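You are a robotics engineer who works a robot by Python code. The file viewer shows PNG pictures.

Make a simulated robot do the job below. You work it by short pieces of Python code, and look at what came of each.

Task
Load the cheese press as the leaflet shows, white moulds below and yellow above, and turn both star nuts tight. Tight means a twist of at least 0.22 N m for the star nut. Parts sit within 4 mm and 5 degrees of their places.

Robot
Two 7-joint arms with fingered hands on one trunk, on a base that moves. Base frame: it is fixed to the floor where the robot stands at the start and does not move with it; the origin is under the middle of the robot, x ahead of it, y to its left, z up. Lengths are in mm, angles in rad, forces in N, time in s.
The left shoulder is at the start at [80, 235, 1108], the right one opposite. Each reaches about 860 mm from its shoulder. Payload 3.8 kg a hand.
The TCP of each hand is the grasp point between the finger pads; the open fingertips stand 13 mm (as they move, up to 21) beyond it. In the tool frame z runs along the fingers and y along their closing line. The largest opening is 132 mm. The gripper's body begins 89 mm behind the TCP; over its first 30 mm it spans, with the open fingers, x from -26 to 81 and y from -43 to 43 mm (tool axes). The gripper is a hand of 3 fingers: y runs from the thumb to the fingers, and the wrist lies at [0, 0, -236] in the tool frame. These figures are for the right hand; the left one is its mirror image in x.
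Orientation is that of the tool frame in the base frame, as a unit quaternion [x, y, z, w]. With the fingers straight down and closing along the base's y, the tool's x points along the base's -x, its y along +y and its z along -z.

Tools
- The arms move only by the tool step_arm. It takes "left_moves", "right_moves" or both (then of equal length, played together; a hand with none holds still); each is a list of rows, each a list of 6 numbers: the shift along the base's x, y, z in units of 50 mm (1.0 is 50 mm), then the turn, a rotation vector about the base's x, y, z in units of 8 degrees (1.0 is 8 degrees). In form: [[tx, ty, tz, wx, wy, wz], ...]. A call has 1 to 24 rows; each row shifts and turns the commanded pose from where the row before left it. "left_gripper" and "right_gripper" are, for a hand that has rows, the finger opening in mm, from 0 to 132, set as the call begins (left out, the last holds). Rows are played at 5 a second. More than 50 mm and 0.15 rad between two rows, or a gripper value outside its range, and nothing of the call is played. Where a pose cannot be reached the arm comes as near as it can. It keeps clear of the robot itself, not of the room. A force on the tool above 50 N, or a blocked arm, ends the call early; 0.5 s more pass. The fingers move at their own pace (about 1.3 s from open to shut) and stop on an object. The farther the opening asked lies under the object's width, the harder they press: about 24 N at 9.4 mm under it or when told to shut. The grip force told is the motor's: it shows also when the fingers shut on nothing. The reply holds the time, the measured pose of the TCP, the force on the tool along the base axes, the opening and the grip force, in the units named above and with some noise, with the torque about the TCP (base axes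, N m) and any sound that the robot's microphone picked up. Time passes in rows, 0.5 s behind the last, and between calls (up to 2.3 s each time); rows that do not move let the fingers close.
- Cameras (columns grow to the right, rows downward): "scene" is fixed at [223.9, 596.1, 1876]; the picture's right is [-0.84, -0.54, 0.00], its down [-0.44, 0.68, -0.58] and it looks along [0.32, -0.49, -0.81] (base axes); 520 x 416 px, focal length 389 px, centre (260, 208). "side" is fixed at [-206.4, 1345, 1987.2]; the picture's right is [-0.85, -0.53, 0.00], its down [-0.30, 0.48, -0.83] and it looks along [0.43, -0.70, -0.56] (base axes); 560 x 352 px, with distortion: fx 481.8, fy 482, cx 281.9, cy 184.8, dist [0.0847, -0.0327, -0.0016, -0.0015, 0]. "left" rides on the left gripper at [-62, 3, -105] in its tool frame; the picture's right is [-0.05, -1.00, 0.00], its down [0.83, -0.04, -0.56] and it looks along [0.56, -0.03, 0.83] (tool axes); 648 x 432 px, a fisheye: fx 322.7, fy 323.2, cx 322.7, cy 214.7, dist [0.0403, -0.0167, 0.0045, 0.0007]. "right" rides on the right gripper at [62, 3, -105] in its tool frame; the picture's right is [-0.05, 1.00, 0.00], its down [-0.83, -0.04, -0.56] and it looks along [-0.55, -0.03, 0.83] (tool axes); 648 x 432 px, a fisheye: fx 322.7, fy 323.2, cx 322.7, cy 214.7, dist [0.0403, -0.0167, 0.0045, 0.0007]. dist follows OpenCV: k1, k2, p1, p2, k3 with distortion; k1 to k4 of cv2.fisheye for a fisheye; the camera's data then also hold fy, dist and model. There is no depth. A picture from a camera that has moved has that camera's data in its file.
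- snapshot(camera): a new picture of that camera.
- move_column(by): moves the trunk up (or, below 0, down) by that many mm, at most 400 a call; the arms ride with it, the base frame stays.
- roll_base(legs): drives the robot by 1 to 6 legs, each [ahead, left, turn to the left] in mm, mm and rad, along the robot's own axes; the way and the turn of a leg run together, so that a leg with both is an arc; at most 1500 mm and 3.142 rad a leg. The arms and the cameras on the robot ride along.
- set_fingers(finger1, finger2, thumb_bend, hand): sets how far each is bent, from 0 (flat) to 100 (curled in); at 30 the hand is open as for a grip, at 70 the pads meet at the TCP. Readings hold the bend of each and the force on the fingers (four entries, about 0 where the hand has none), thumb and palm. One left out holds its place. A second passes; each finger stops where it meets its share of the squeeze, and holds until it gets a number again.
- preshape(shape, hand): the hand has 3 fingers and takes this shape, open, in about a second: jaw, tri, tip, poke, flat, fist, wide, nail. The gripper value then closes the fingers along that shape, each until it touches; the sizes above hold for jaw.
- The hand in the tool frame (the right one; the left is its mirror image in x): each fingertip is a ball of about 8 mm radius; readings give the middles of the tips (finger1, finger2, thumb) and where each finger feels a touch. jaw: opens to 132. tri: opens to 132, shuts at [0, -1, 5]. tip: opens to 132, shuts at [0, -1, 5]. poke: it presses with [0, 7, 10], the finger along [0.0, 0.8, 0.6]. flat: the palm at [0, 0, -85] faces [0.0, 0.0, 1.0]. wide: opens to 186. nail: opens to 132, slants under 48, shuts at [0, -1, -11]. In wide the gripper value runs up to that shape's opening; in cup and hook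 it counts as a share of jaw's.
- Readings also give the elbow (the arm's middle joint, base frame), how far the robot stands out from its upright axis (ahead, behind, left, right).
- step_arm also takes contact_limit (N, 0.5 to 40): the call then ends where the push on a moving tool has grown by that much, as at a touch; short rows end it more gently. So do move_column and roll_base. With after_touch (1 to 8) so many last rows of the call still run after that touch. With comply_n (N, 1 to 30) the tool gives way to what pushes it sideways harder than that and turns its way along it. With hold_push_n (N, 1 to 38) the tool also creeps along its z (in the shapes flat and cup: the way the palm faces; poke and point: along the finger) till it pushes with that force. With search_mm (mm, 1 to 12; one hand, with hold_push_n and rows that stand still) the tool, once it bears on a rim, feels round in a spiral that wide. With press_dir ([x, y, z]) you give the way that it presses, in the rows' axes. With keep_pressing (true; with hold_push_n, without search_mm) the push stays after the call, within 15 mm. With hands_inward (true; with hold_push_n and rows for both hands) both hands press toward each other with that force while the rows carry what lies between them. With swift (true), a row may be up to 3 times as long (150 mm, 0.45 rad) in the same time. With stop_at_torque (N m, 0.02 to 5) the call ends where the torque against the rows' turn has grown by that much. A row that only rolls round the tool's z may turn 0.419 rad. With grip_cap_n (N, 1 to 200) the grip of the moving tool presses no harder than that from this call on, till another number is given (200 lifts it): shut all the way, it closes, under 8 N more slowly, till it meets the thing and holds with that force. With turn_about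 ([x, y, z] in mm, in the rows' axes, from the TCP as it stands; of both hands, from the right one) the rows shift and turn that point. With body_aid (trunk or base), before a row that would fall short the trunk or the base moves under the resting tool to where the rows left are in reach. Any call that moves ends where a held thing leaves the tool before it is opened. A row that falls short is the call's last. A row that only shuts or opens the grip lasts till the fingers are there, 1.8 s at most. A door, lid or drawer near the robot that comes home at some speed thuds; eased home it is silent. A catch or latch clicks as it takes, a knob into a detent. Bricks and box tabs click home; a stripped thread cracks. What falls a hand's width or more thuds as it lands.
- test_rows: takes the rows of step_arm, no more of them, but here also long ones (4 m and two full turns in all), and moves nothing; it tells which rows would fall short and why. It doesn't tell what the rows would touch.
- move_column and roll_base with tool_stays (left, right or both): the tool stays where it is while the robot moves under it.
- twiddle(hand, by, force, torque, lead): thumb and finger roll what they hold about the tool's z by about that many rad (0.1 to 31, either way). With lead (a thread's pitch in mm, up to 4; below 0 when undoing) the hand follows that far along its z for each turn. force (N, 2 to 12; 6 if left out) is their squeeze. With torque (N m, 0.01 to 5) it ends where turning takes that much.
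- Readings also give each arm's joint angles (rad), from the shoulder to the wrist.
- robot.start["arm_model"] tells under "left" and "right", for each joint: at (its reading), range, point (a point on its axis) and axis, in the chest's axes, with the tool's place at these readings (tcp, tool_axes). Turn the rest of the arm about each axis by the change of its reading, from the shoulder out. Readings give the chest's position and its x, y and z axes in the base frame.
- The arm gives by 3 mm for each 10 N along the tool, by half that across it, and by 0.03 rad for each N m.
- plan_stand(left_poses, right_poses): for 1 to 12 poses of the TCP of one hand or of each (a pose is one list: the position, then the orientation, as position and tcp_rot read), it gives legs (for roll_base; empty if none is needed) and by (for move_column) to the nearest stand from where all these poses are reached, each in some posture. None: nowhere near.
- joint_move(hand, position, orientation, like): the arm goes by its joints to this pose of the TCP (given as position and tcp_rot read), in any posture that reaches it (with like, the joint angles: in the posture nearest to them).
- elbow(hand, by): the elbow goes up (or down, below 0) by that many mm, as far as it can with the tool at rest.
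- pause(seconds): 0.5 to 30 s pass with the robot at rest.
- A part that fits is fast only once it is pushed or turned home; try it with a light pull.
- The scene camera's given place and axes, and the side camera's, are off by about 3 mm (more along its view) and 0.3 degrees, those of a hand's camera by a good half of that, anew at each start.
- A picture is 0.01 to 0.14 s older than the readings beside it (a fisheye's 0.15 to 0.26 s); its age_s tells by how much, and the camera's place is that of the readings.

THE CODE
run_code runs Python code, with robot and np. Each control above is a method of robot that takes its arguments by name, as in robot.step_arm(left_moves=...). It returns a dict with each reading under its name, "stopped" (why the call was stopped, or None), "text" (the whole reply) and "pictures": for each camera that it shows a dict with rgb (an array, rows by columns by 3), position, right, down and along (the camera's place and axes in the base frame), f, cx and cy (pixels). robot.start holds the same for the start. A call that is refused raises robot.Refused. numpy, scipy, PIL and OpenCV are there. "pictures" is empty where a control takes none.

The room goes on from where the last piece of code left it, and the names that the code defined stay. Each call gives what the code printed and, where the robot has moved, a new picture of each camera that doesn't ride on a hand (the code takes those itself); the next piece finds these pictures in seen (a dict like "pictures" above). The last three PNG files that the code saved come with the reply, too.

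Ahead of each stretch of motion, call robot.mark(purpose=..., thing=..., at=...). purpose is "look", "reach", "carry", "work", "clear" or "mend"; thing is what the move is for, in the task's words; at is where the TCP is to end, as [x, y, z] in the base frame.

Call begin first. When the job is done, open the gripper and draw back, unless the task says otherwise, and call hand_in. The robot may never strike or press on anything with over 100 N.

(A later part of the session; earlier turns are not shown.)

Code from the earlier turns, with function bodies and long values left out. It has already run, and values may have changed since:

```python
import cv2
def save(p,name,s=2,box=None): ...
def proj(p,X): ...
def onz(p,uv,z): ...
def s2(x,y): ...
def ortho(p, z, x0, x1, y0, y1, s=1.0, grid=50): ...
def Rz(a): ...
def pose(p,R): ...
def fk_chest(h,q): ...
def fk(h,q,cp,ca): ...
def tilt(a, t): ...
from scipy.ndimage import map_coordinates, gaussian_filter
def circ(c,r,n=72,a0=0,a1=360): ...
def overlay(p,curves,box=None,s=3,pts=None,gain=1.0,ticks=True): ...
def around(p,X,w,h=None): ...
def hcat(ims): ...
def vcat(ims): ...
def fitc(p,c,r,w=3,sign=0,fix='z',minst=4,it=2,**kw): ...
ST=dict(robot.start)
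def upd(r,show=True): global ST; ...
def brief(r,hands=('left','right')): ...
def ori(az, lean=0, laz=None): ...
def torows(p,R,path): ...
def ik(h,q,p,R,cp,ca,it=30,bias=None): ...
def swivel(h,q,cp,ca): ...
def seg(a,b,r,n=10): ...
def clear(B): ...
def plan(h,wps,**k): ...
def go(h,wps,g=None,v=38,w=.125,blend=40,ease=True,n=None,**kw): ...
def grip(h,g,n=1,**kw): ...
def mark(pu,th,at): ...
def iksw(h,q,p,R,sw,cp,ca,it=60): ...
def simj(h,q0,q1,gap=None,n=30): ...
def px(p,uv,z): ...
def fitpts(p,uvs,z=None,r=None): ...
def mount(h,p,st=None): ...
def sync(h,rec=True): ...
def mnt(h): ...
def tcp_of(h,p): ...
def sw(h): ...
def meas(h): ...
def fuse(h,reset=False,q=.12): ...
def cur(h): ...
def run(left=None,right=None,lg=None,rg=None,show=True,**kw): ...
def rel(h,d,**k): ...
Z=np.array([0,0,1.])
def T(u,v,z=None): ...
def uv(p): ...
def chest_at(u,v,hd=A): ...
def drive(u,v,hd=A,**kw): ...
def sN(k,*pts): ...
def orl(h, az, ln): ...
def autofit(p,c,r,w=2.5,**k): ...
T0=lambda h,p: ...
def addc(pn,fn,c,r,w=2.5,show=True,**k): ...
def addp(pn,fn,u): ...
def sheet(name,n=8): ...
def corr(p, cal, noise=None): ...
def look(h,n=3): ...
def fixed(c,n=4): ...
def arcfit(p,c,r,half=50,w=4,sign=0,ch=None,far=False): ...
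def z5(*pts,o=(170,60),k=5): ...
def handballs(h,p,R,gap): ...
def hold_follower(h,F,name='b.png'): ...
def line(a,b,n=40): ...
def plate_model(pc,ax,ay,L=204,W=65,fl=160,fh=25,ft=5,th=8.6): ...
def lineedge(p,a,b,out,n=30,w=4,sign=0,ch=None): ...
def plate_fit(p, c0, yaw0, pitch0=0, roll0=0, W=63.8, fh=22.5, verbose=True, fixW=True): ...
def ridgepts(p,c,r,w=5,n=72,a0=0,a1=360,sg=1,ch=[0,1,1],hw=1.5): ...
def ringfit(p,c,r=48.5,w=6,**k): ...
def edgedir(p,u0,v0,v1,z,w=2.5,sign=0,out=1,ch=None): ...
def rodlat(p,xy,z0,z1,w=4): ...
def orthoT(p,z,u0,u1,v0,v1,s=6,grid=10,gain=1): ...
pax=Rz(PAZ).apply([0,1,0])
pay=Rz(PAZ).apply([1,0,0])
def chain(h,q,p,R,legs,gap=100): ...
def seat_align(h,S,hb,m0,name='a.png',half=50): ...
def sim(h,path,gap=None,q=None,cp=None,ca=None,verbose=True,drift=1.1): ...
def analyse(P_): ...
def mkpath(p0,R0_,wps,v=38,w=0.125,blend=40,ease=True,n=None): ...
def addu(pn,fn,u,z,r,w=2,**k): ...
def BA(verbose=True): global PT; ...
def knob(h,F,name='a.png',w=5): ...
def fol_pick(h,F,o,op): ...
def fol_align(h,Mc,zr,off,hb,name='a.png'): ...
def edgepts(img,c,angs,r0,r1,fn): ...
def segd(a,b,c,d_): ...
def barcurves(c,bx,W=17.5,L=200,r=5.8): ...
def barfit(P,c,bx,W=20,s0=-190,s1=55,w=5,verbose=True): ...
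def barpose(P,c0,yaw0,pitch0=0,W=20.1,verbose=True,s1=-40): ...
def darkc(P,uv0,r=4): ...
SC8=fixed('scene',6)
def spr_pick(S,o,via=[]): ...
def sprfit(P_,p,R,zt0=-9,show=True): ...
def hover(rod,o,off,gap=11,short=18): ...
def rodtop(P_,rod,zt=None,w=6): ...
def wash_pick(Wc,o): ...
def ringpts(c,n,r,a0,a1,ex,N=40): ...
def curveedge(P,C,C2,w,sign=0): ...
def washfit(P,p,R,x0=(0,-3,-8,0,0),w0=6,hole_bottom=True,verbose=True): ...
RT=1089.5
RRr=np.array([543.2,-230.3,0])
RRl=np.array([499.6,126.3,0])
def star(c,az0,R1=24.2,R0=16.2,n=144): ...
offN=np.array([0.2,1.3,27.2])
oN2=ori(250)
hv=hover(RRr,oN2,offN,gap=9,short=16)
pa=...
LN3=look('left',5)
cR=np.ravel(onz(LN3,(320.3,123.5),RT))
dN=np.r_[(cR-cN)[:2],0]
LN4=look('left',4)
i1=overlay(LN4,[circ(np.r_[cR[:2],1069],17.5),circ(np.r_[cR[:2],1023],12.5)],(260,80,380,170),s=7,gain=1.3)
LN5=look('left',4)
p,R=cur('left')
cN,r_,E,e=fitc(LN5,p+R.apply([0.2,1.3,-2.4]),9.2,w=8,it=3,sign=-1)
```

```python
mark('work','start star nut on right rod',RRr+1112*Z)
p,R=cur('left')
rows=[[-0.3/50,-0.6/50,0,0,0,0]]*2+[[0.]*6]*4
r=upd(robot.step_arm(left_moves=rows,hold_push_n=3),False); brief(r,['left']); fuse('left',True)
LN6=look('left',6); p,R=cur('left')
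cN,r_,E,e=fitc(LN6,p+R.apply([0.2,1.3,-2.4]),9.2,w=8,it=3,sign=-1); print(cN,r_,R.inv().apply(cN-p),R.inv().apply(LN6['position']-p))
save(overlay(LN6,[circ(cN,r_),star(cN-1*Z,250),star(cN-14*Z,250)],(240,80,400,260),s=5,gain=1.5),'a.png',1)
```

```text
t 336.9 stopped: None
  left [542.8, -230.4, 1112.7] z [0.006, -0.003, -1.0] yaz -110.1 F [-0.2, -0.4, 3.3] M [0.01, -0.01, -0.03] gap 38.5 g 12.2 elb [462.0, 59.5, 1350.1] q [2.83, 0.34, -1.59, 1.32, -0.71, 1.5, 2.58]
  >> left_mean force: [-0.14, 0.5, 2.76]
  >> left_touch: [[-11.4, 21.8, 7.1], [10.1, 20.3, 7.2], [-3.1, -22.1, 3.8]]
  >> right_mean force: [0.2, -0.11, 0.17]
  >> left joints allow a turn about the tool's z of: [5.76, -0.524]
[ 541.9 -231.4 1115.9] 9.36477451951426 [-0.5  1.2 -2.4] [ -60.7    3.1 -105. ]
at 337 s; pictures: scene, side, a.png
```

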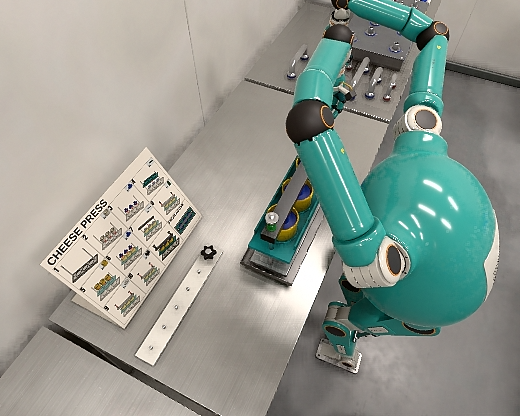

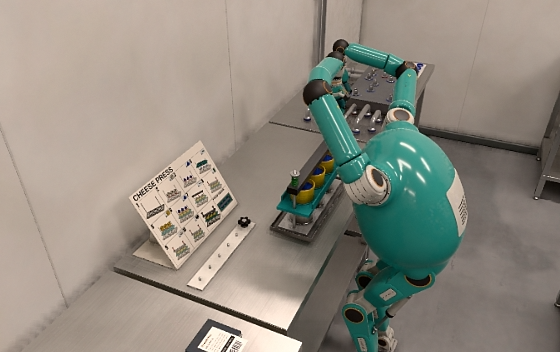

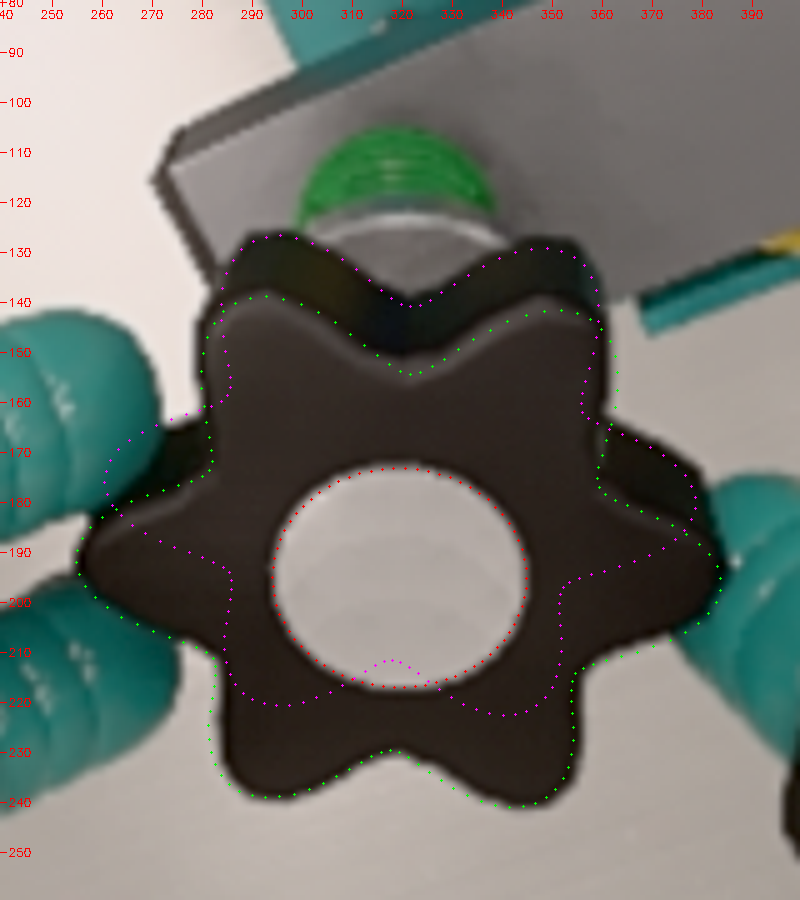

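```python
def azof(R): 
    y=R.apply([0,1,0]); return np.degrees(np.arctan2(y[1],y[0]))
def capfit(h,P_,zc=-2.4,show=True):
    p,R=cur(h); c,r_,E,e=fitc(P_,p+R.apply([0,1 ,zc]),9.2,w=9,it=3,sign=-1)
    o=R.inv().apply(c-p)
    if show: print(h,'cap',c,'r %.2f'%r_,'in tool',o,'res %.2f'%e)
    return c,r_,o
p,R=cur('left')
ta=R.apply([-0.2,1.1,0])
rows=[[0,0,0,0,0,-a/8] for a in [8,12,16,16,16,16,16,16,16,16,16,12,4]]
try:
    r=upd(robot.step_arm(left_moves=rows,hold_push_n=3,stop_at_torque=0.15,turn_about=[float(x) for x in ta]),False); brief(r,['left']); fuse('left',True)
except robot.Refused as e_: print(e_)
```

```text
t 339.9 stopped: None
  left [542.4, -230.5, 1107.3] z [0.001, 0.004, -1.0] yaz 69.9 F [-1.7, 3.7, 2.2] M [0.03, -0.01, 0.01] gap 37.5 g 11.8 elb [524.9, 53.3, 1259.4] q [2.48, 0.25, -1.09, 1.32, -1.17, 1.82, -0.32]
  >> left_touch: [[-11.4, 22.1, 7.4], [10.4, 21.9, 7.5], [-2.8, -21.0, 4.2]]
  >> left joints allow a turn about the tool's z of: [2.618, -3.665]
at 340 s; pictures: scene, side
```

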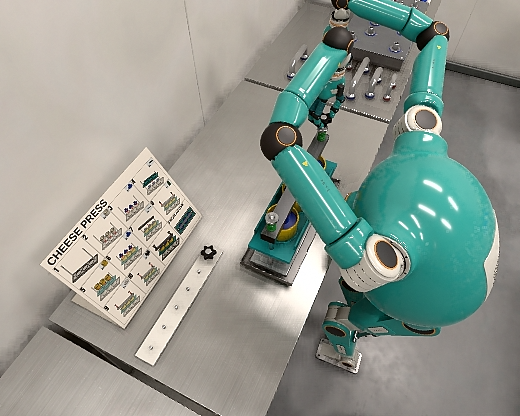

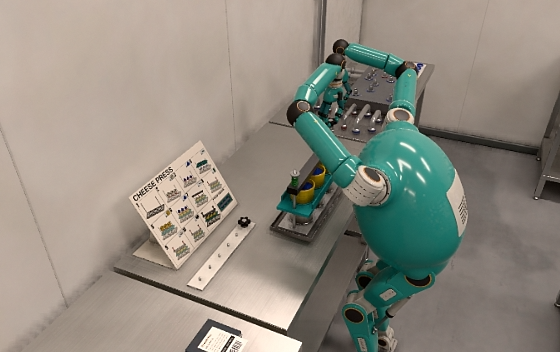

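```python
LN7=look('left',6); p,R=cur('left'); print(p, sw('left'))
cN,r_,o=capfit('left',LN7)
SC9=fixed('scene',5); SD9=fixed('side',5)
X=RRr+1090*Z
save(hcat([overlay(LN7,[circ(cN,r_),star(cN-1*Z,70),star(cN-14*Z,70)],(240,80,400,260),s=4,gain=1.5),overlay(SC9,[line(X-60*Z,X+30*Z,10)],around(SC9,X,22),s=12,gain=1.3),overlay(SD9,[line(X-60*Z,X+30*Z,10)],around(SD9,X,22),s=12,gain=1.3)]),'a.png',1)
```

```text
[ 541.6 -231.2 1106.8] (np.float64(98.84862349673222), np.float64(526.1091205020589))
left cap [ 543.6 -229.5 1109.2] r 9.21 in tool [-1.3  2.2 -2.4] res 0.12
at 340 s; pictures: a.png
```

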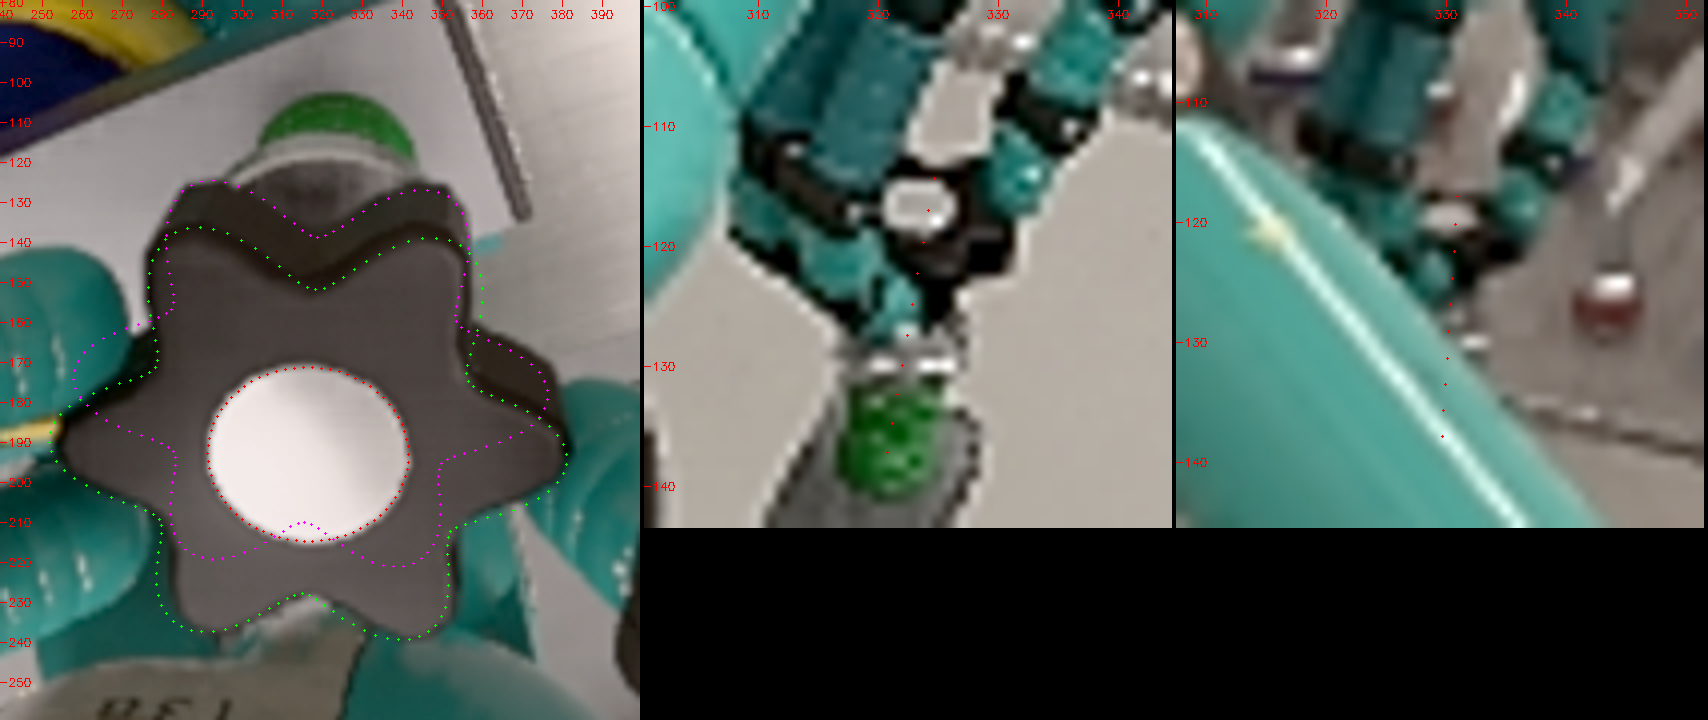

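```python
p0,R=cur('left'); z0=cN[2]
ta=R.apply([-0.2,1.4,0])
an=[6,12,16,16,16,16,16,16,14,7]; print(sum(an))
rows=[[0,0,0,0,0,-a/8] for a in an]
rows[0][0]=-0.2/50; rows[0][1]=1.0/50
r=upd(robot.step_arm(left_moves=rows+[[0.]*6]*2,hold_push_n=2.5,stop_at_torque=0.15,turn_about=[float(x) for x in ta]),False); brief(r,['left']); fuse('left',True)
LN8=look('left',6); p,R=cur('left'); print(p, sw('left'))
cN,r_,o=capfit('left',LN8)
save(overlay(LN8,[circ(cN,r_),star(cN-1*Z,azof(R)),star(cN-14*Z,azof(R))],(240,80,400,260),s=4,gain=1.5),'a.png',1)
```

```text
135
t 342.5 stopped: None
  left [544.7, -228.6, 1107.6] z [0.004, -0.001, -1.0] yaz -64.8 F [5.4, -1.2, 1.3] M [-0.12, -0.09, 0.02] gap 37.5 g 12.0 elb [537.3, 43.9, 1222.1] q [2.35, 0.17, -0.88, 1.32, -1.36, 1.98, -2.62]
  >> left_mean force: [6.35, -1.19, 2.89]
  >> left_touch: [[-11.1, 23.3, 7.5], [9.4, 22.4, 7.8], [-3.2, -20.5, 4.1]]
  >> right_mean force: [-0.14, -0.32, -0.01]
  >> left joints allow a turn about the tool's z of: [0.349, -5.934]
[ 545.  -229.2 1107.5] (np.float64(83.52961114182642), np.float64(525.7865897060517))
left cap [ 545.2 -232.  1109.9] r 9.26 in tool [-1.1  2.6 -2.4] res 0.11
at 343 s; pictures: scene, side, a.png
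```

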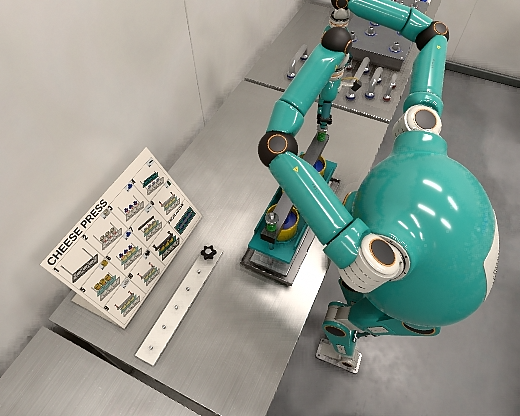

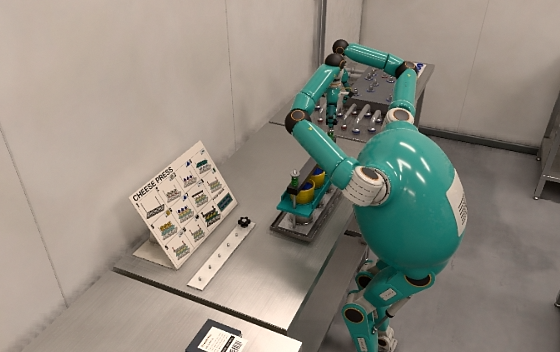

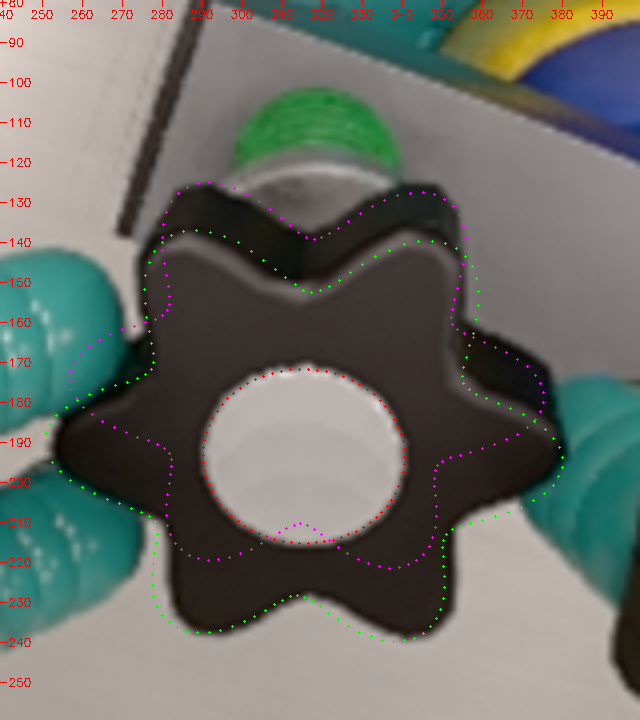

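```python
grip('left',58,n=2); fuse('left',True)
LN9=look('left',8); p,R=cur('left'); print(p, sw('left'))
cN9,r_,o=capfit('left',LN9); print(R.inv().apply(LN9['position']-p))
save(overlay(LN9,[circ(cN9,r_),star(cN9-1*Z,azof(R)),star(cN9-14*Z,azof(R))],(220,80,420,260),s=4,gain=1.5),'a.png',1)
```

```text
t 344.8 stopped: None
  left [545.0, -228.9, 1107.7] z [0.009, -0.004, -1.0] yaz -65.0 F [-0.3, 1.3, -0.4] M [0.0, 0.0, -0.04] gap 57.8 g 0.1 elb [537.3, 43.9, 1222.1] q [2.35, 0.17, -0.88, 1.32, -1.36, 1.98, -2.63]
  >> left_mean force: [0.59, 0.18, 0.18]
  >> right_mean force: [0.05, -0.06, 0.0]
  >> left joints allow a turn about the tool's z of: [0.349, -5.934]
[ 544.8 -229.6 1107.4] (np.float64(83.60779007185914), np.float64(525.7977808583704))
left cap [ 544.2 -230.9 1109.8] r 9.08 in tool [-1.   1.  -2.4] res 0.06
[ -60.7    3.1 -105. ]
at 345 s; pictures: scene, side, a.png
```

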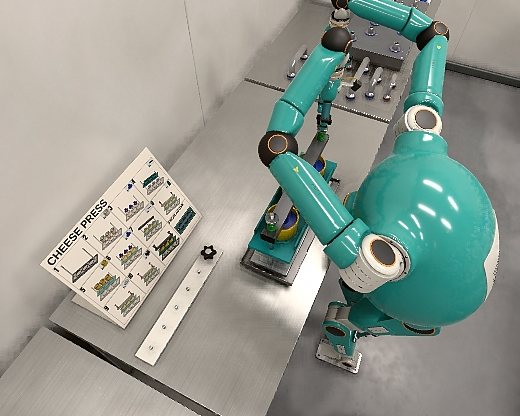

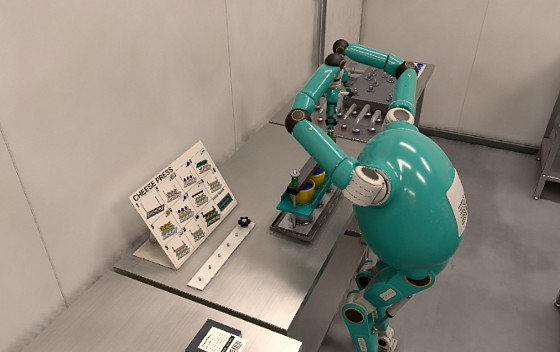

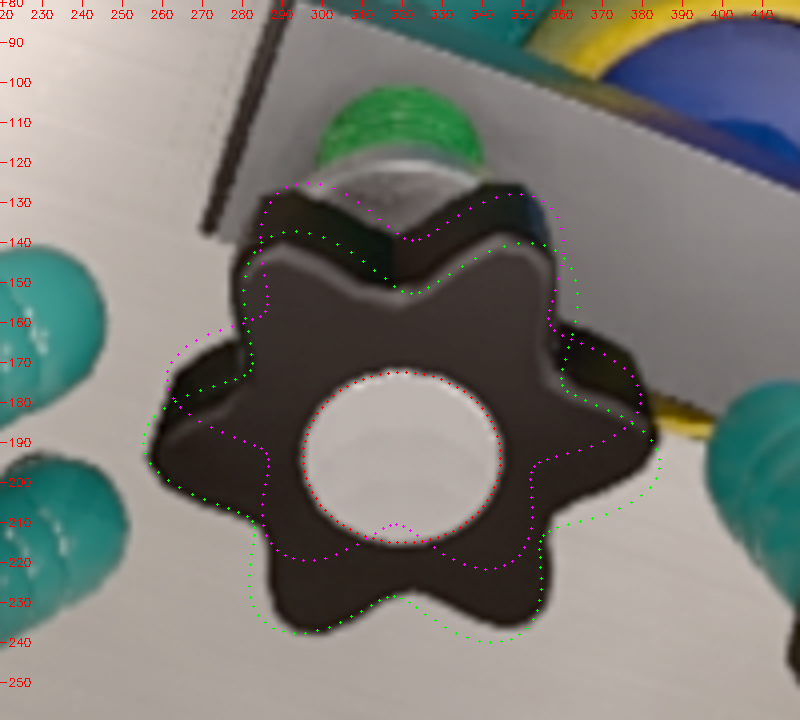

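```python
def rollrows(tot,mx=23.5,dz=0,shift=(0,0,0),tail=True):
    s=np.sign(tot); a=abs(tot); n=int(np.ceil(a/mx+1.0))
    wt=np.r_[.55,np.ones(max(n-2,0)),.45] if n>2 else np.ones(n); an=a*wt/wt.sum()
    assert an.max()<=24.0
    rows=[[0.,0.,float(dz*x/a/50),0.,0.,float(s*x/8)] for x in an]
    for k in range(3): 
        for i in range(len(rows)): rows[i][k]+=float(shift[k]/len(rows)/50)
    return rows
p,R=cur('left')
mark('work','turn right star nut',np.r_[p[:2],1105])
rows=rollrows(304,shift=R.apply([0,1.0,0])-1.0*Z)
r=upd(robot.step_arm(left_moves=rows+[[0.]*6]),False); brief(r,['left']); fuse('left',True)
LN10=look('left',8); p,R=cur('left'); print(p, sw('left'))
cN10,r_,o=capfit('left',LN10)
save(overlay(LN10,[circ(cN10,r_),star(cN10-1*Z,azof(R)),star(cN10-14*Z,azof(R))],(220,80,420,260),s=4,gain=1.5),'a.png',1)
```

```text
t 348.1 stopped: None
  left [542.8, -231.8, 1105.8] z [0.002, 0.001, -1.0] yaz -121.0 F [-0.5, -0.6, 0.5] M [0.02, 0.0, -0.04] gap 57.6 g 0.0 elb [476.2, 58.9, 1334.3] q [2.75, 0.34, -1.5, 1.33, -0.81, 1.54, 2.46]
  >> left joints allow a turn about the tool's z of: [5.585, -0.698]
[ 542.2 -230.8 1105.9] (np.float64(127.52664179396642), np.float64(524.0565395632611))
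left cap [ 546.4 -233.2 1108.3] r 9.33 in tool [ 4.9 -0.1 -2.4] res 0.06
at 348 s; pictures: scene, side, a.png
```

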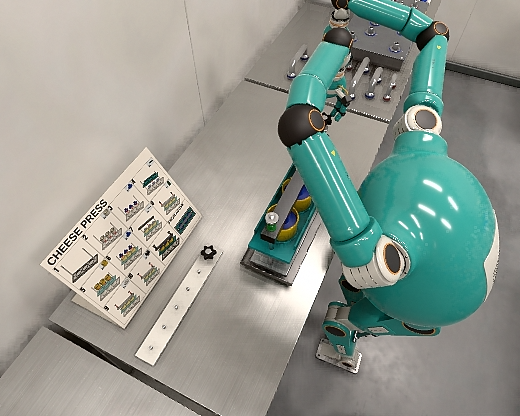

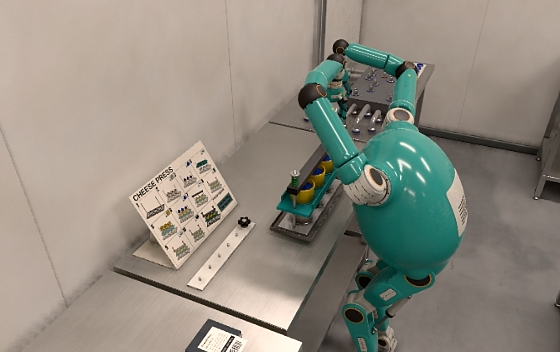

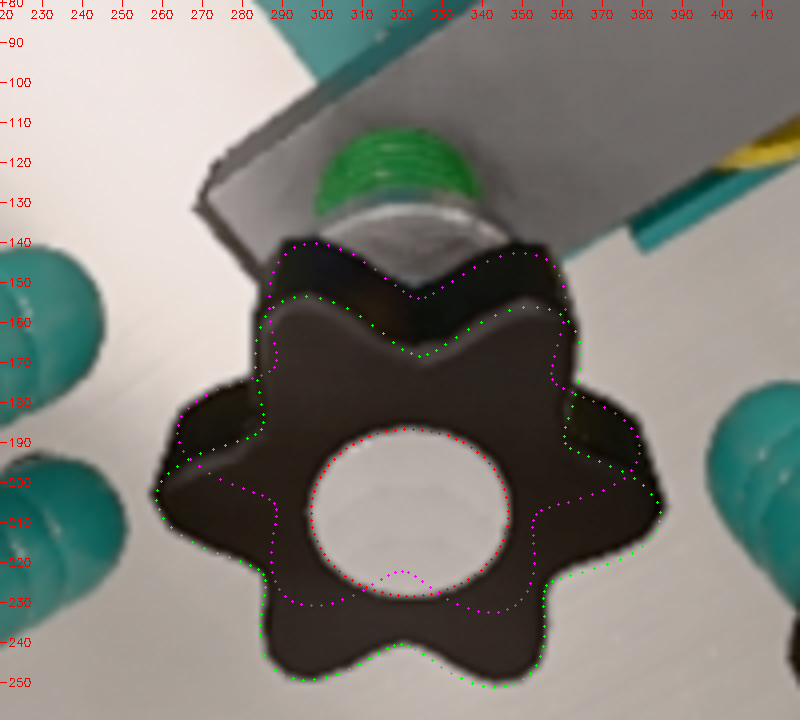

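```python
SC10=fixed('scene',8); SD10=fixed('side',8)
def shiftest(A_,B_,box):
    a=A_.get('flt',A_['rgb']).astype(np.float32).mean(2)[box[1]:box[3],box[0]:box[2]]; b=B_.get('flt',B_['rgb']).astype(np.float32).mean(2)[box[1]:box[3],box[0]:box[2]]
    M=np.eye(2,3,dtype=np.float32)
    try: cc,M=cv2.findTransformECC(a,b,M,cv2.MOTION_TRANSLATION,(3,100,1e-6),None,3); return M[:,2].round(2).tolist(),round(cc,3)
    except Exception as e: return str(e)[:30]
print('tray right end',shiftest(SC8,SC10,(322,172,345,195)),'bar left',shiftest(SC8,SC10,(250,232,280,256)),'ref leaflet',shiftest(SC8,SC10,(100,180,150,230)))
for nm in ('LW4','LN3','LN4','LN5','LN6','LN7','LN8','LN9','LN10'):
    P_=globals()[nm]; cb=np.array([521.9,-52.3,1023.]); o=[]
    for s_ in (1,-1):
        E=lineedge(P_,cb-200*pax+s_*20*pay,cb-140*pax+s_*20*pay,s_*pay,n=30,w=9)
        o.append(np.round(np.percentile((onz(P_,E,1023)-cb)@pay,[25,50,75]),1).tolist() if len(E) else None)
    E=lineedge(P_,cb-202*pax-17*pay,cb-202*pax+17*pay,-pax,n=20,w=9)
    print(nm,o,np.round(np.percentile((onz(P_,E,1023)-cb)@pax,[25,50,75]),1) if len(E) else None)
X=RRr+1090*Z
cvs=barcurves(cb,pax,W=20,L=202)[:4]
save(hcat([overlay(LN6,cvs,(240,40,420,200),s=4,gain=1.3),overlay(LN10,cvs,(240,40,420,200),s=4,gain=1.3)]),'a.png',1)
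save(hcat([overlay(SC10,[line(X-60*Z,X+30*Z,10)],around(SC10,X,22),s=14,gain=1.3),overlay(SD10,[line(X-60*Z,X+30*Z,10)],around(SD10,X,22),s=14,gain=1.3)]),'b.png',1)
```

```text
tray right end ([-21.989999771118164, -1.600000023841858], 0.842) bar left ([0.6000000238418579, 0.8700000047683716], 0.774) ref leaflet ([-0.019999999552965164, 0.0], 0.992)
LW4 [[20.4, 20.5, 20.5], [-19.4, -18.9, -17.5]] [-202.7 -202.6 -202.6]
LN3 [[18.1, 20.0, 20.7], [-20.1, -20.0, -19.9]] [-207.9 -207.9 -207.8]
LN4 [[20.3, 21.1, 22.1], [-23.0, -19.5, -19.4]] [-208.2 -205.6 -199.2]
LN5 [[19.2, 21.0, 21.7], [-22.4, -19.0, -18.8]] [-207.8 -207.8 -198.6]
LN6 [[16.4, 19.2, 20.8], [-23.2, -19.4, -19.3]] [-208.  -204.5 -197.9]
LN7 [[19.9, 20.6, 21.3], [-20.6, -18.9, -17.3]] [-204.6 -203.9 -203.3]
LN8 [[16.1, 17.7, 19.5], [-18.7, -18.6, -18.4]] [-207.5 -207.4 -207.4]
LN9 [[14.8, 18.5, 19.7], [-19.4, -19.3, -19.1]] [-207.7 -207.5 -204.7]
LN10 [[21.3, 22.2, 22.9], [-22.4, -18.9, -18.8]] [-206.2 -203.2 -199.9]
at 348 s; pictures: a.png, b.png
```

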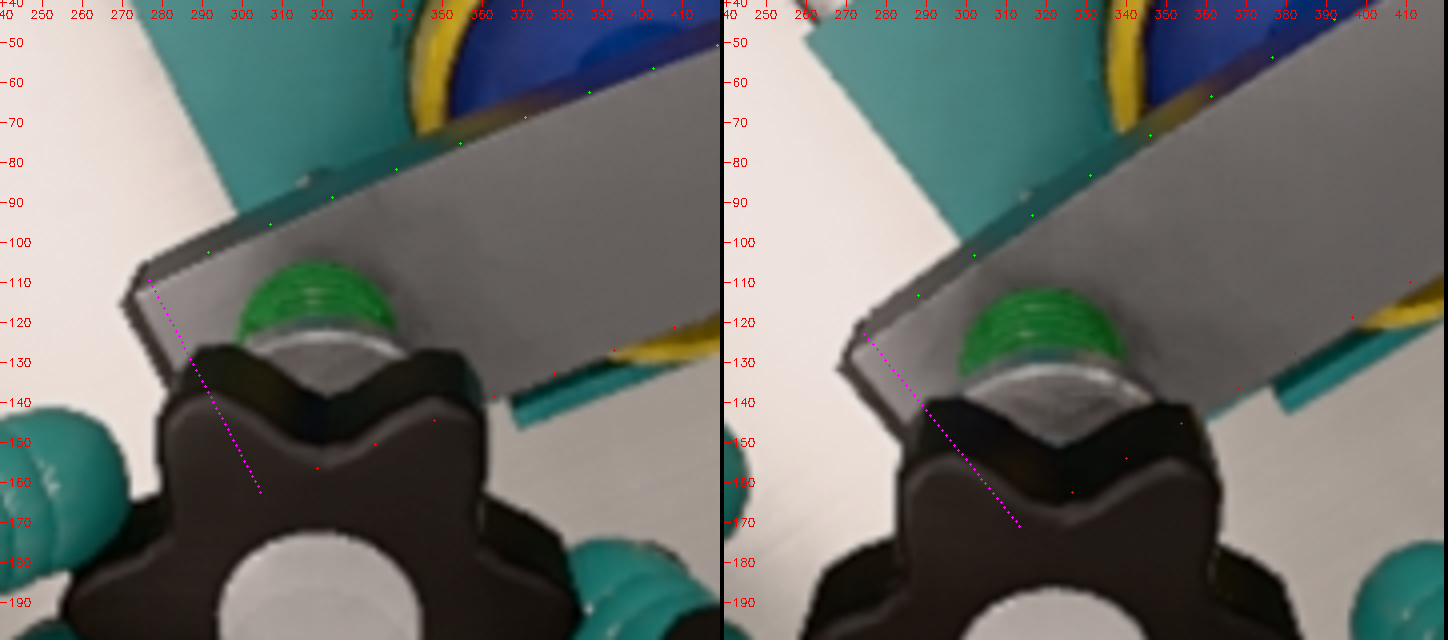

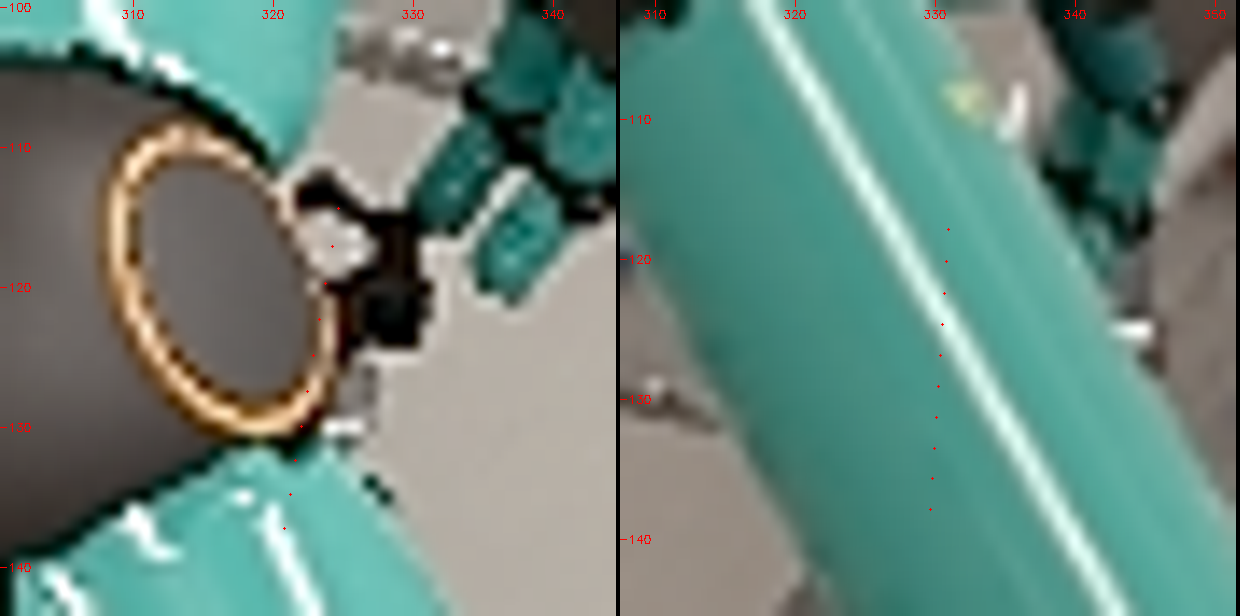

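```python
def capfit(h,P_,zc=-5,show=True,r0=9.0):
    p,R=cur(h); c,r_,E,e=fitc(P_,p+R.apply([0,0,zc]),9.1,w=10,it=3,sign=-1)
    c=P_['position']+(c-P_['position'])*r0/r_
    o=R.inv().apply(c-p)
    if show: print(h,'cap',c,'in tool',o,'res %.2f'%e)
    return c,r0,o
def starphase(P_,c,az0):
    I=P_.get('flt',P_['rgb'].astype(float)).mean(2); a=np.radians(np.arange(0,360,2.)); best=[]
    ring=np.stack([c[0]+20.5*np.cos(a),c[1]+20.5*np.sin(a),np.full(len(a),c[2]-1.5)],1); u_=proj(P_,ring)
    v=map_coordinates(I,[u_[:,1],u_[:,0]],order=1); return v
cN10,_,o=capfit('left',LN10)
p,R=cur('left'); sh=(cN10-p)*[1,1,0]; print(sh)
r=upd(robot.step_arm(left_moves=[[sh[0]/100,sh[1]/100,0,0,0,0]]*2+[[0.]*6]*2,left_gripper=0,grip_cap_n=12),False); brief(r,['left']); print(ST['left_fingertips'])
r=upd(robot.step_arm(left_moves=rollrows(-304)+[[0.]*6]*2,hold_push_n=2.5,stop_at_torque=0.15),False); brief(r,['left']); fuse('left',True)
LN11=look('left',6); cN11,_,o=capfit('left',LN11); p,R=cur('left')
save(overlay(LN11,[circ(cN11,9),star(cN11-1*Z,azof(R),23.7,15.9),star(cN11-14*Z,azof(R),23.7,15.9)],(220,80,420,260),s=4,gain=1.5),'a.png',1)
```

```text
left cap [ 544.3 -232.1 1112. ] in tool [ 2.6  0.1 -6.1] res 0.04
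[ 2.2 -1.4  0. ]
t 349.4 stopped: None
  left [544.5, -232.2, 1105.0] z [0.003, 0.003, -1.0] yaz -121.1 F [1.7, 0.5, -0.3] M [-0.02, -0.01, 0.02] gap 40.9 g 12.1 elb [477.5, 57.1, 1326.5] q [2.75, 0.33, -1.5, 1.32, -0.81, 1.54, 2.45]
  >> left_mean force: [0.3, 0.47, 0.31]
  >> left_touch: [[-12.2, 20.1, 6.9], [11.4, 19.6, 7.2], [-0.7, -24.4, 4.5]]
  >> right_mean force: [0.18, -0.1, 0.11]
  >> left joints allow a turn about the tool's z of: [5.585, -0.698]
[[-11.8, 27.3, 5.1], [12.2, 26.3, 5.4], [-0.1, -30.8, 4.0]]
t 353.3 stopped: None
  left [544.3, -230.9, 1104.8] z [0.0, 0.0, -1.0] yaz -65.0 F [0.8, 3.7, 2.5] M [-0.06, -0.06, 0.03] gap 38.5 g 11.7 elb [538.2, 39.5, 1215.6] q [2.34, 0.16, -0.88, 1.32, -1.37, 1.98, -2.63]
  >> left_mean force: [0.19, 2.71, 2.47]
  >> left_touch: [[-9.1, 22.4, 5.9], [10.6, 19.6, 6.5], [-3.2, -24.3, 3.6]]
  >> right_mean force: [0.12, 0.33, 0.24]
  >> left joints allow a turn about the tool's z of: [0.349, -5.934]
left cap [ 544.2 -231.4 1109.8] in tool [-0.3  0.1 -5.7] res 0.07
at 353 s; pictures: scene, side, a.png
```

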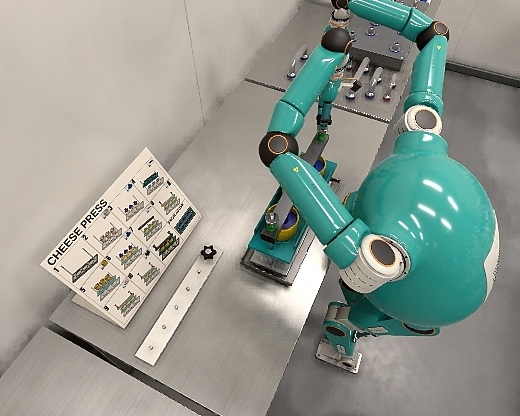

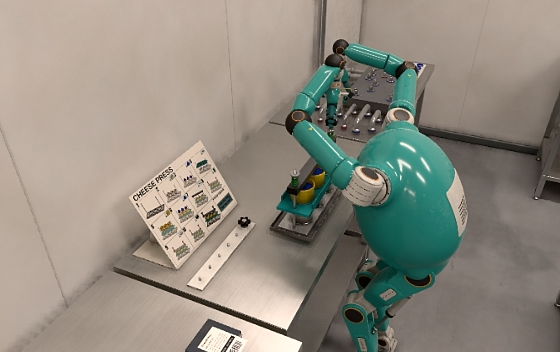

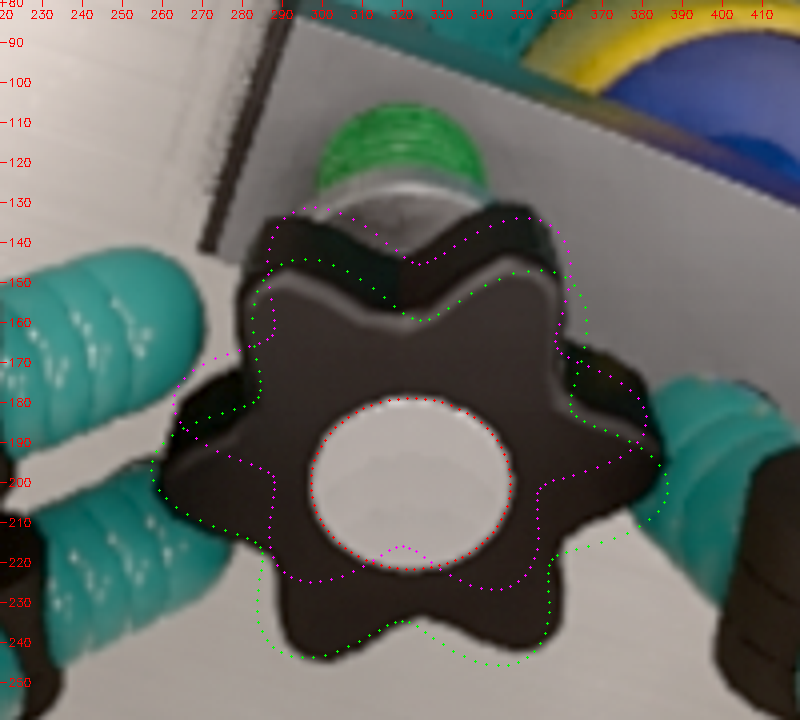

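```python
p,R=cur('left')
mark('clear','right star nut',np.r_[p[:2],1150])
grip('left',60,n=2); fuse('left',True)
LN12=look('left',8); cN12,_,o=capfit('left',LN12); capfit_=None
p,R=cur('left')
oM=ori(97)
N1=np.array([676.6,197.0,840.0])
pa=plan('left',[(p+48*Z,R),(T(600,-130,1150),None),(T(680,70,1000),None),(np.r_[N1[:2],905],None),(np.r_[N1[:2],872],oM)],v=42,w=.146,blend=30,ease='soft'); print(len(pa))
print(np.round([np.r_[uv(a[0]),a[0][2],azof(a[1])] for a in pa],0))
qq=sim('left',pa,gap=60)
```

```text
t 355.1 stopped: None
  left [544.2, -230.9, 1104.8] z [-0.0, 0.002, -1.0] yaz -64.9 F [-0.4, 0.7, 0.2] M [-0.06, -0.02, -0.02] gap 59.8 g 0.1 elb [538.2, 39.5, 1215.6] q [2.34, 0.16, -0.88, 1.32, -1.37, 1.98, -2.62]
  >> left_mean force: [-0.01, 0.17, 0.26]
  >> right_mean force: [0.11, -0.16, 0.18]
  >> left joints allow a turn about the tool's z of: [0.349, -5.934]
left cap [ 543.6 -231.2 1110.4] in tool [-0.2  0.1 -5.6] res 0.06
24
[[ 512. -296. 1128.  -65.]
 [ 517. -285. 1152.  -62.]
 [ 531. -259. 1152.  -53.]
 [ 545. -232. 1152.  -45.]
 [ 560. -205. 1151.  -37.]
 [ 574. -179. 1151.  -29.]
 [ 588. -152. 1150.  -20.]
 [ 601. -127. 1145.  -12.]
 [ 611. -103. 1130.   -4.]
 [ 620.  -81. 1113.    5.]
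 [ 629.  -58. 1096.   13.]
 [ 638.  -35. 1078.   21.]
 [ 647.  -12. 1061.   29.]
 [ 656.   11. 1044.   38.]
 [ 666.   34. 1027.   46.]
 [ 675.   57. 1010.   54.]
 [ 682.   75.  988.   63.]
 [ 686.   88.  961.   71.]
 [ 691.  100.  934.   79.]
 [ 695.  111.  907.   87.]
 [ 696.  113.  886.   93.]
 [ 696.  113.  875.   96.]
 [ 696.  113.  872.   97.]
 [ 696.  113.  872.   97.]]
left rows 24 err 0.0 hand {'rodL': 108, 'rodR': 37, 'leaf': 97} arm {'rodL': 83, 'rodR': 199, 'leaf': 201} elbow [ 451.  393. 1126.] swivel 95 reach 434-542 q [1.74, 1.25, -1.25, 1.79, -1.51, 1.5, -0.63]
at 355 s; pictures: scene, side
```

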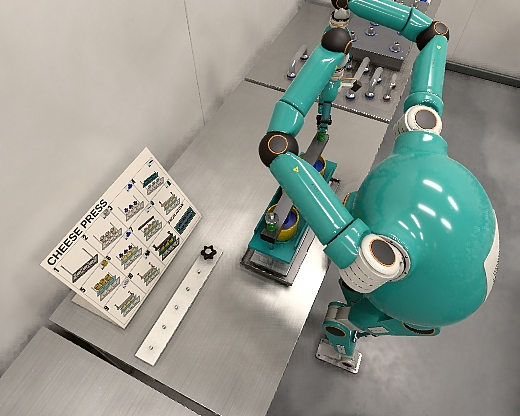

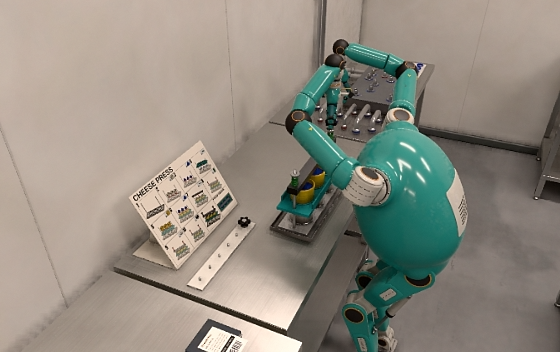

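```python
mark('reach','second star nut',np.r_[N1[:2],836])
run(left=pa)
LM1=look('left',5); p,R=cur('left')
cM,_,o=capfit('left',LM1,zc=p[2]-840)
save(overlay(LM1,[circ(cM,9),star(cM-1*Z,37,23.7,15.9),star(cM-14*Z,37,23.7,15.9)],(220,60,420,260),s=4,gain=1.5),'a.png',1)
```

```text
t 360.1 stopped: None
  left [676.2, 194.9, 869.1] z [-0.004, 0.002, -1.0] yaz 96.9 F [0.3, 0.2, -0.4] M [0.03, -0.01, -0.03] gap 59.8 g 0.0 elb [454.2, 380.7, 1175.3] q [2.01, 1.27, -1.64, 1.79, -1.39, 1.32, -0.66]
  >> left joints allow a turn about the tool's z of: [2.269, -3.665]
  est left [676.9 196.5 870.7] swivel 108 reach 434
left cap [675.6 198.8 838.5] in tool [ 1.   2.4 32.2] res 0.09
at 360 s; pictures: scene, side, a.png
```

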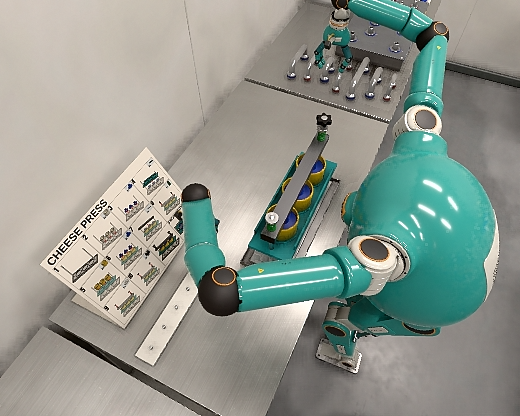

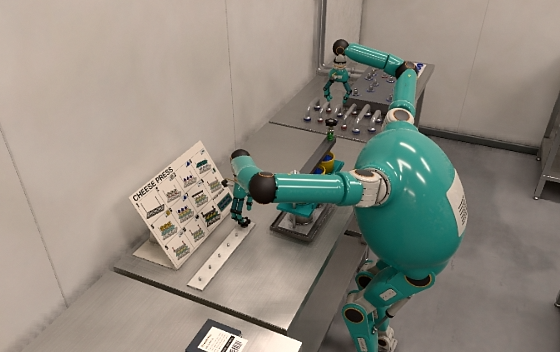

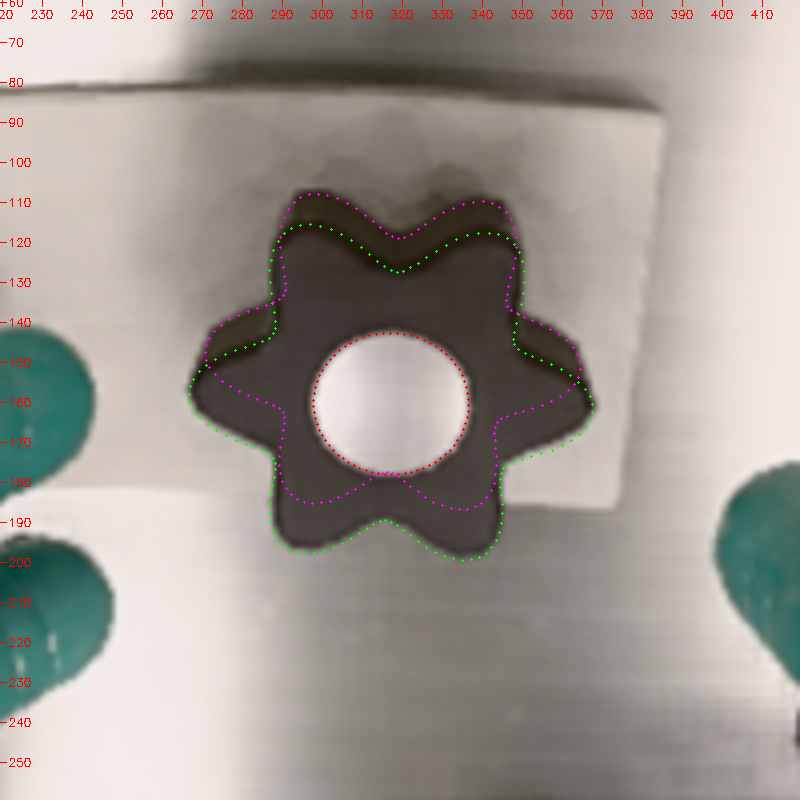

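```python
p,R=cur('left')
tg=np.r_[cM[:2],cM[2]-4.2]
go('left',[(tg,R)],v=9,ease='soft',show=False)
grip('left',0,n=4,grip_cap_n=12); fuse('left'); print(ST['left_fingertips'],ST['left_finger forces'])
LM2=look('left',5); cM2,_,oM2=capfit('left',LM2)
p,R=cur('left')
oL2=ori(265); offM=np.r_[oM2[:2],oM2[2]+31.5]
hv=hover(RRl,oL2,offM,gap=9,short=16)
pa=plan('left',[(p+50*Z,R),(T(620,95,1080),None),(hv+np.array([30,0,14]),None),(hv,oL2)],v=40,w=.146,blend=30,ease='soft'); print(len(pa))
print(np.round([np.r_[uv(a[0]),a[0][2],azof(a[1])] for a in pa],0))
qq=sim('left',pa,gap=42)
```

```text
t 364.1 stopped: None
  left [675.3, 198.3, 833.4] z [-0.004, 0.002, -1.0] yaz 96.9 F [-0.9, -1.1, 0.9] M [0.02, -0.03, -0.01] gap 38.5 g 8.1 elb [458.4, 382.5, 1159.0] q [1.95, 1.25, -1.65, 1.79, -1.44, 1.25, -0.65]
  >> left_mean force: [-0.16, -0.49, 0.02]
  >> left_touch: [[-12.0, 22.0, 6.1], [9.5, 22.0, 5.4], [-2.1, -22.1, 3.8]]
  >> right_mean force: [-0.05, 0.07, 0.03]
  >> left joints allow a turn about the tool's z of: [2.269, -3.665]
[[-12.2, 27.0, 6.0], [11.7, 26.6, 4.7], [0.0, -28.2, 4.3]] [4.4, 3.3, 0.1, 0.1, 7.1, 0.1]
left cap [676.7 200.4 839.4] in tool [-1.8  1.5 -6. ] res 0.07
25
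[[ 694.  115.  855.   97.]
 [ 692.  114.  886.   99.]
 [ 687.  113.  903.  107.]
 [ 681.  111.  918.  116.]
 [ 675.  110.  934.  124.]
 [ 670.  108.  949.  132.]
 [ 664.  107.  964.  140.]
 [ 658.  105.  980.  149.]
 [ 652.  104.  995.  157.]
 [ 646.  102. 1010.  165.]
 [ 641.  101. 1025.  173.]
 [ 635.   99. 1041. -179.]
 [ 629.   97. 1056. -170.]
 [ 623.   96. 1071. -162.]
 [ 615.   92. 1084. -154.]
 [ 604.   86. 1095. -146.]
 [ 593.   79. 1105. -137.]
 [ 582.   73. 1116. -129.]
 [ 571.   66. 1126. -121.]
 [ 560.   61. 1134. -113.]
 [ 546.   60. 1132. -105.]
 [ 536.   61. 1127.  -99.]
 [ 531.   62. 1125.  -96.]
 [ 529.   62. 1124.  -95.]
 [ 529.   62. 1124.  -95.]]
left rows 25 err 0.0 hand {'rodL': 27, 'rodR': 296, 'leaf': 89} arm {'rodL': 129, 'rodR': 402, 'leaf': 193} elbow [ 364.  377. 1305.] swivel 105 reach 363-432 q [2.75, 1.43, -1.63, 2.09, -0.83, 1.69, 2.58]
at 364 s; pictures: scene, side
```

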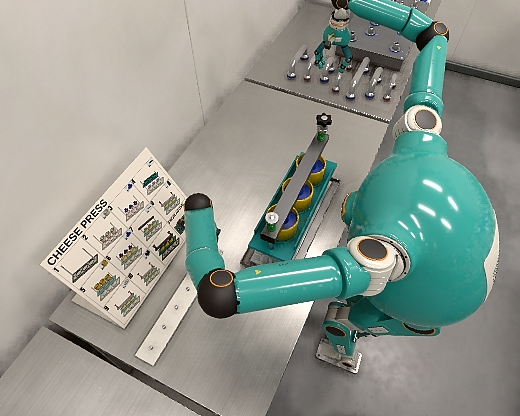

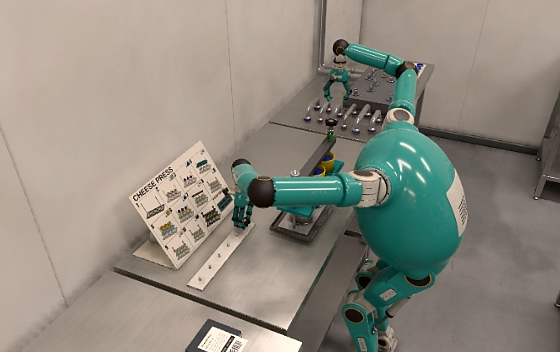

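```python
mark('carry','star nut onto left rod',RRl+1110*Z)
run(left=pa); print(ST['left_fingertips'],ST['left_finger forces'])
LM3=look('left',6); p,R=cur('left')
cM3,_,oM3=capfit('left',LM3)
save(overlay(LM3,[circ(cM3,9),star(cM3-1*Z,265,23.7,15.9),star(cM3-14*Z,265,23.7,15.9),circ(RRl+RT*Z,4)],(250,70,390,250),s=6,gain=1.3),'a.png',1)
```

```text
t 369.8 stopped: None
  left [518.4, 126.8, 1122.7] z [-0.004, -0.002, -1.0] yaz -95.3 F [1.2, 0.4, 0.5] M [-0.01, -0.02, 0.0] gap 39.0 g 9.0 elb [368.1, 374.0, 1298.5] q [2.69, 1.43, -1.56, 2.08, -0.84, 1.71, 2.59]
  >> left_touch: [[-12.6, 21.7, 6.1], [9.2, 20.6, 6.4], [-2.5, -22.2, 3.7]]
  >> left joints allow a turn about the tool's z of: [5.76, -0.349]
  est left [ 517.5  126.2 1123.9] swivel 103 reach 364
[[-12.1, 27.0, 4.6], [11.7, 26.6, 4.7], [0.0, -28.2, 4.3]] [4.7, 3.4, 0.0, 0.1, 7.3, 0.0]
left cap [ 515.2  125.3 1130.3] in tool [-2.2  1.2 -6.4] res 0.04
at 370 s; pictures: scene, side, a.png
```

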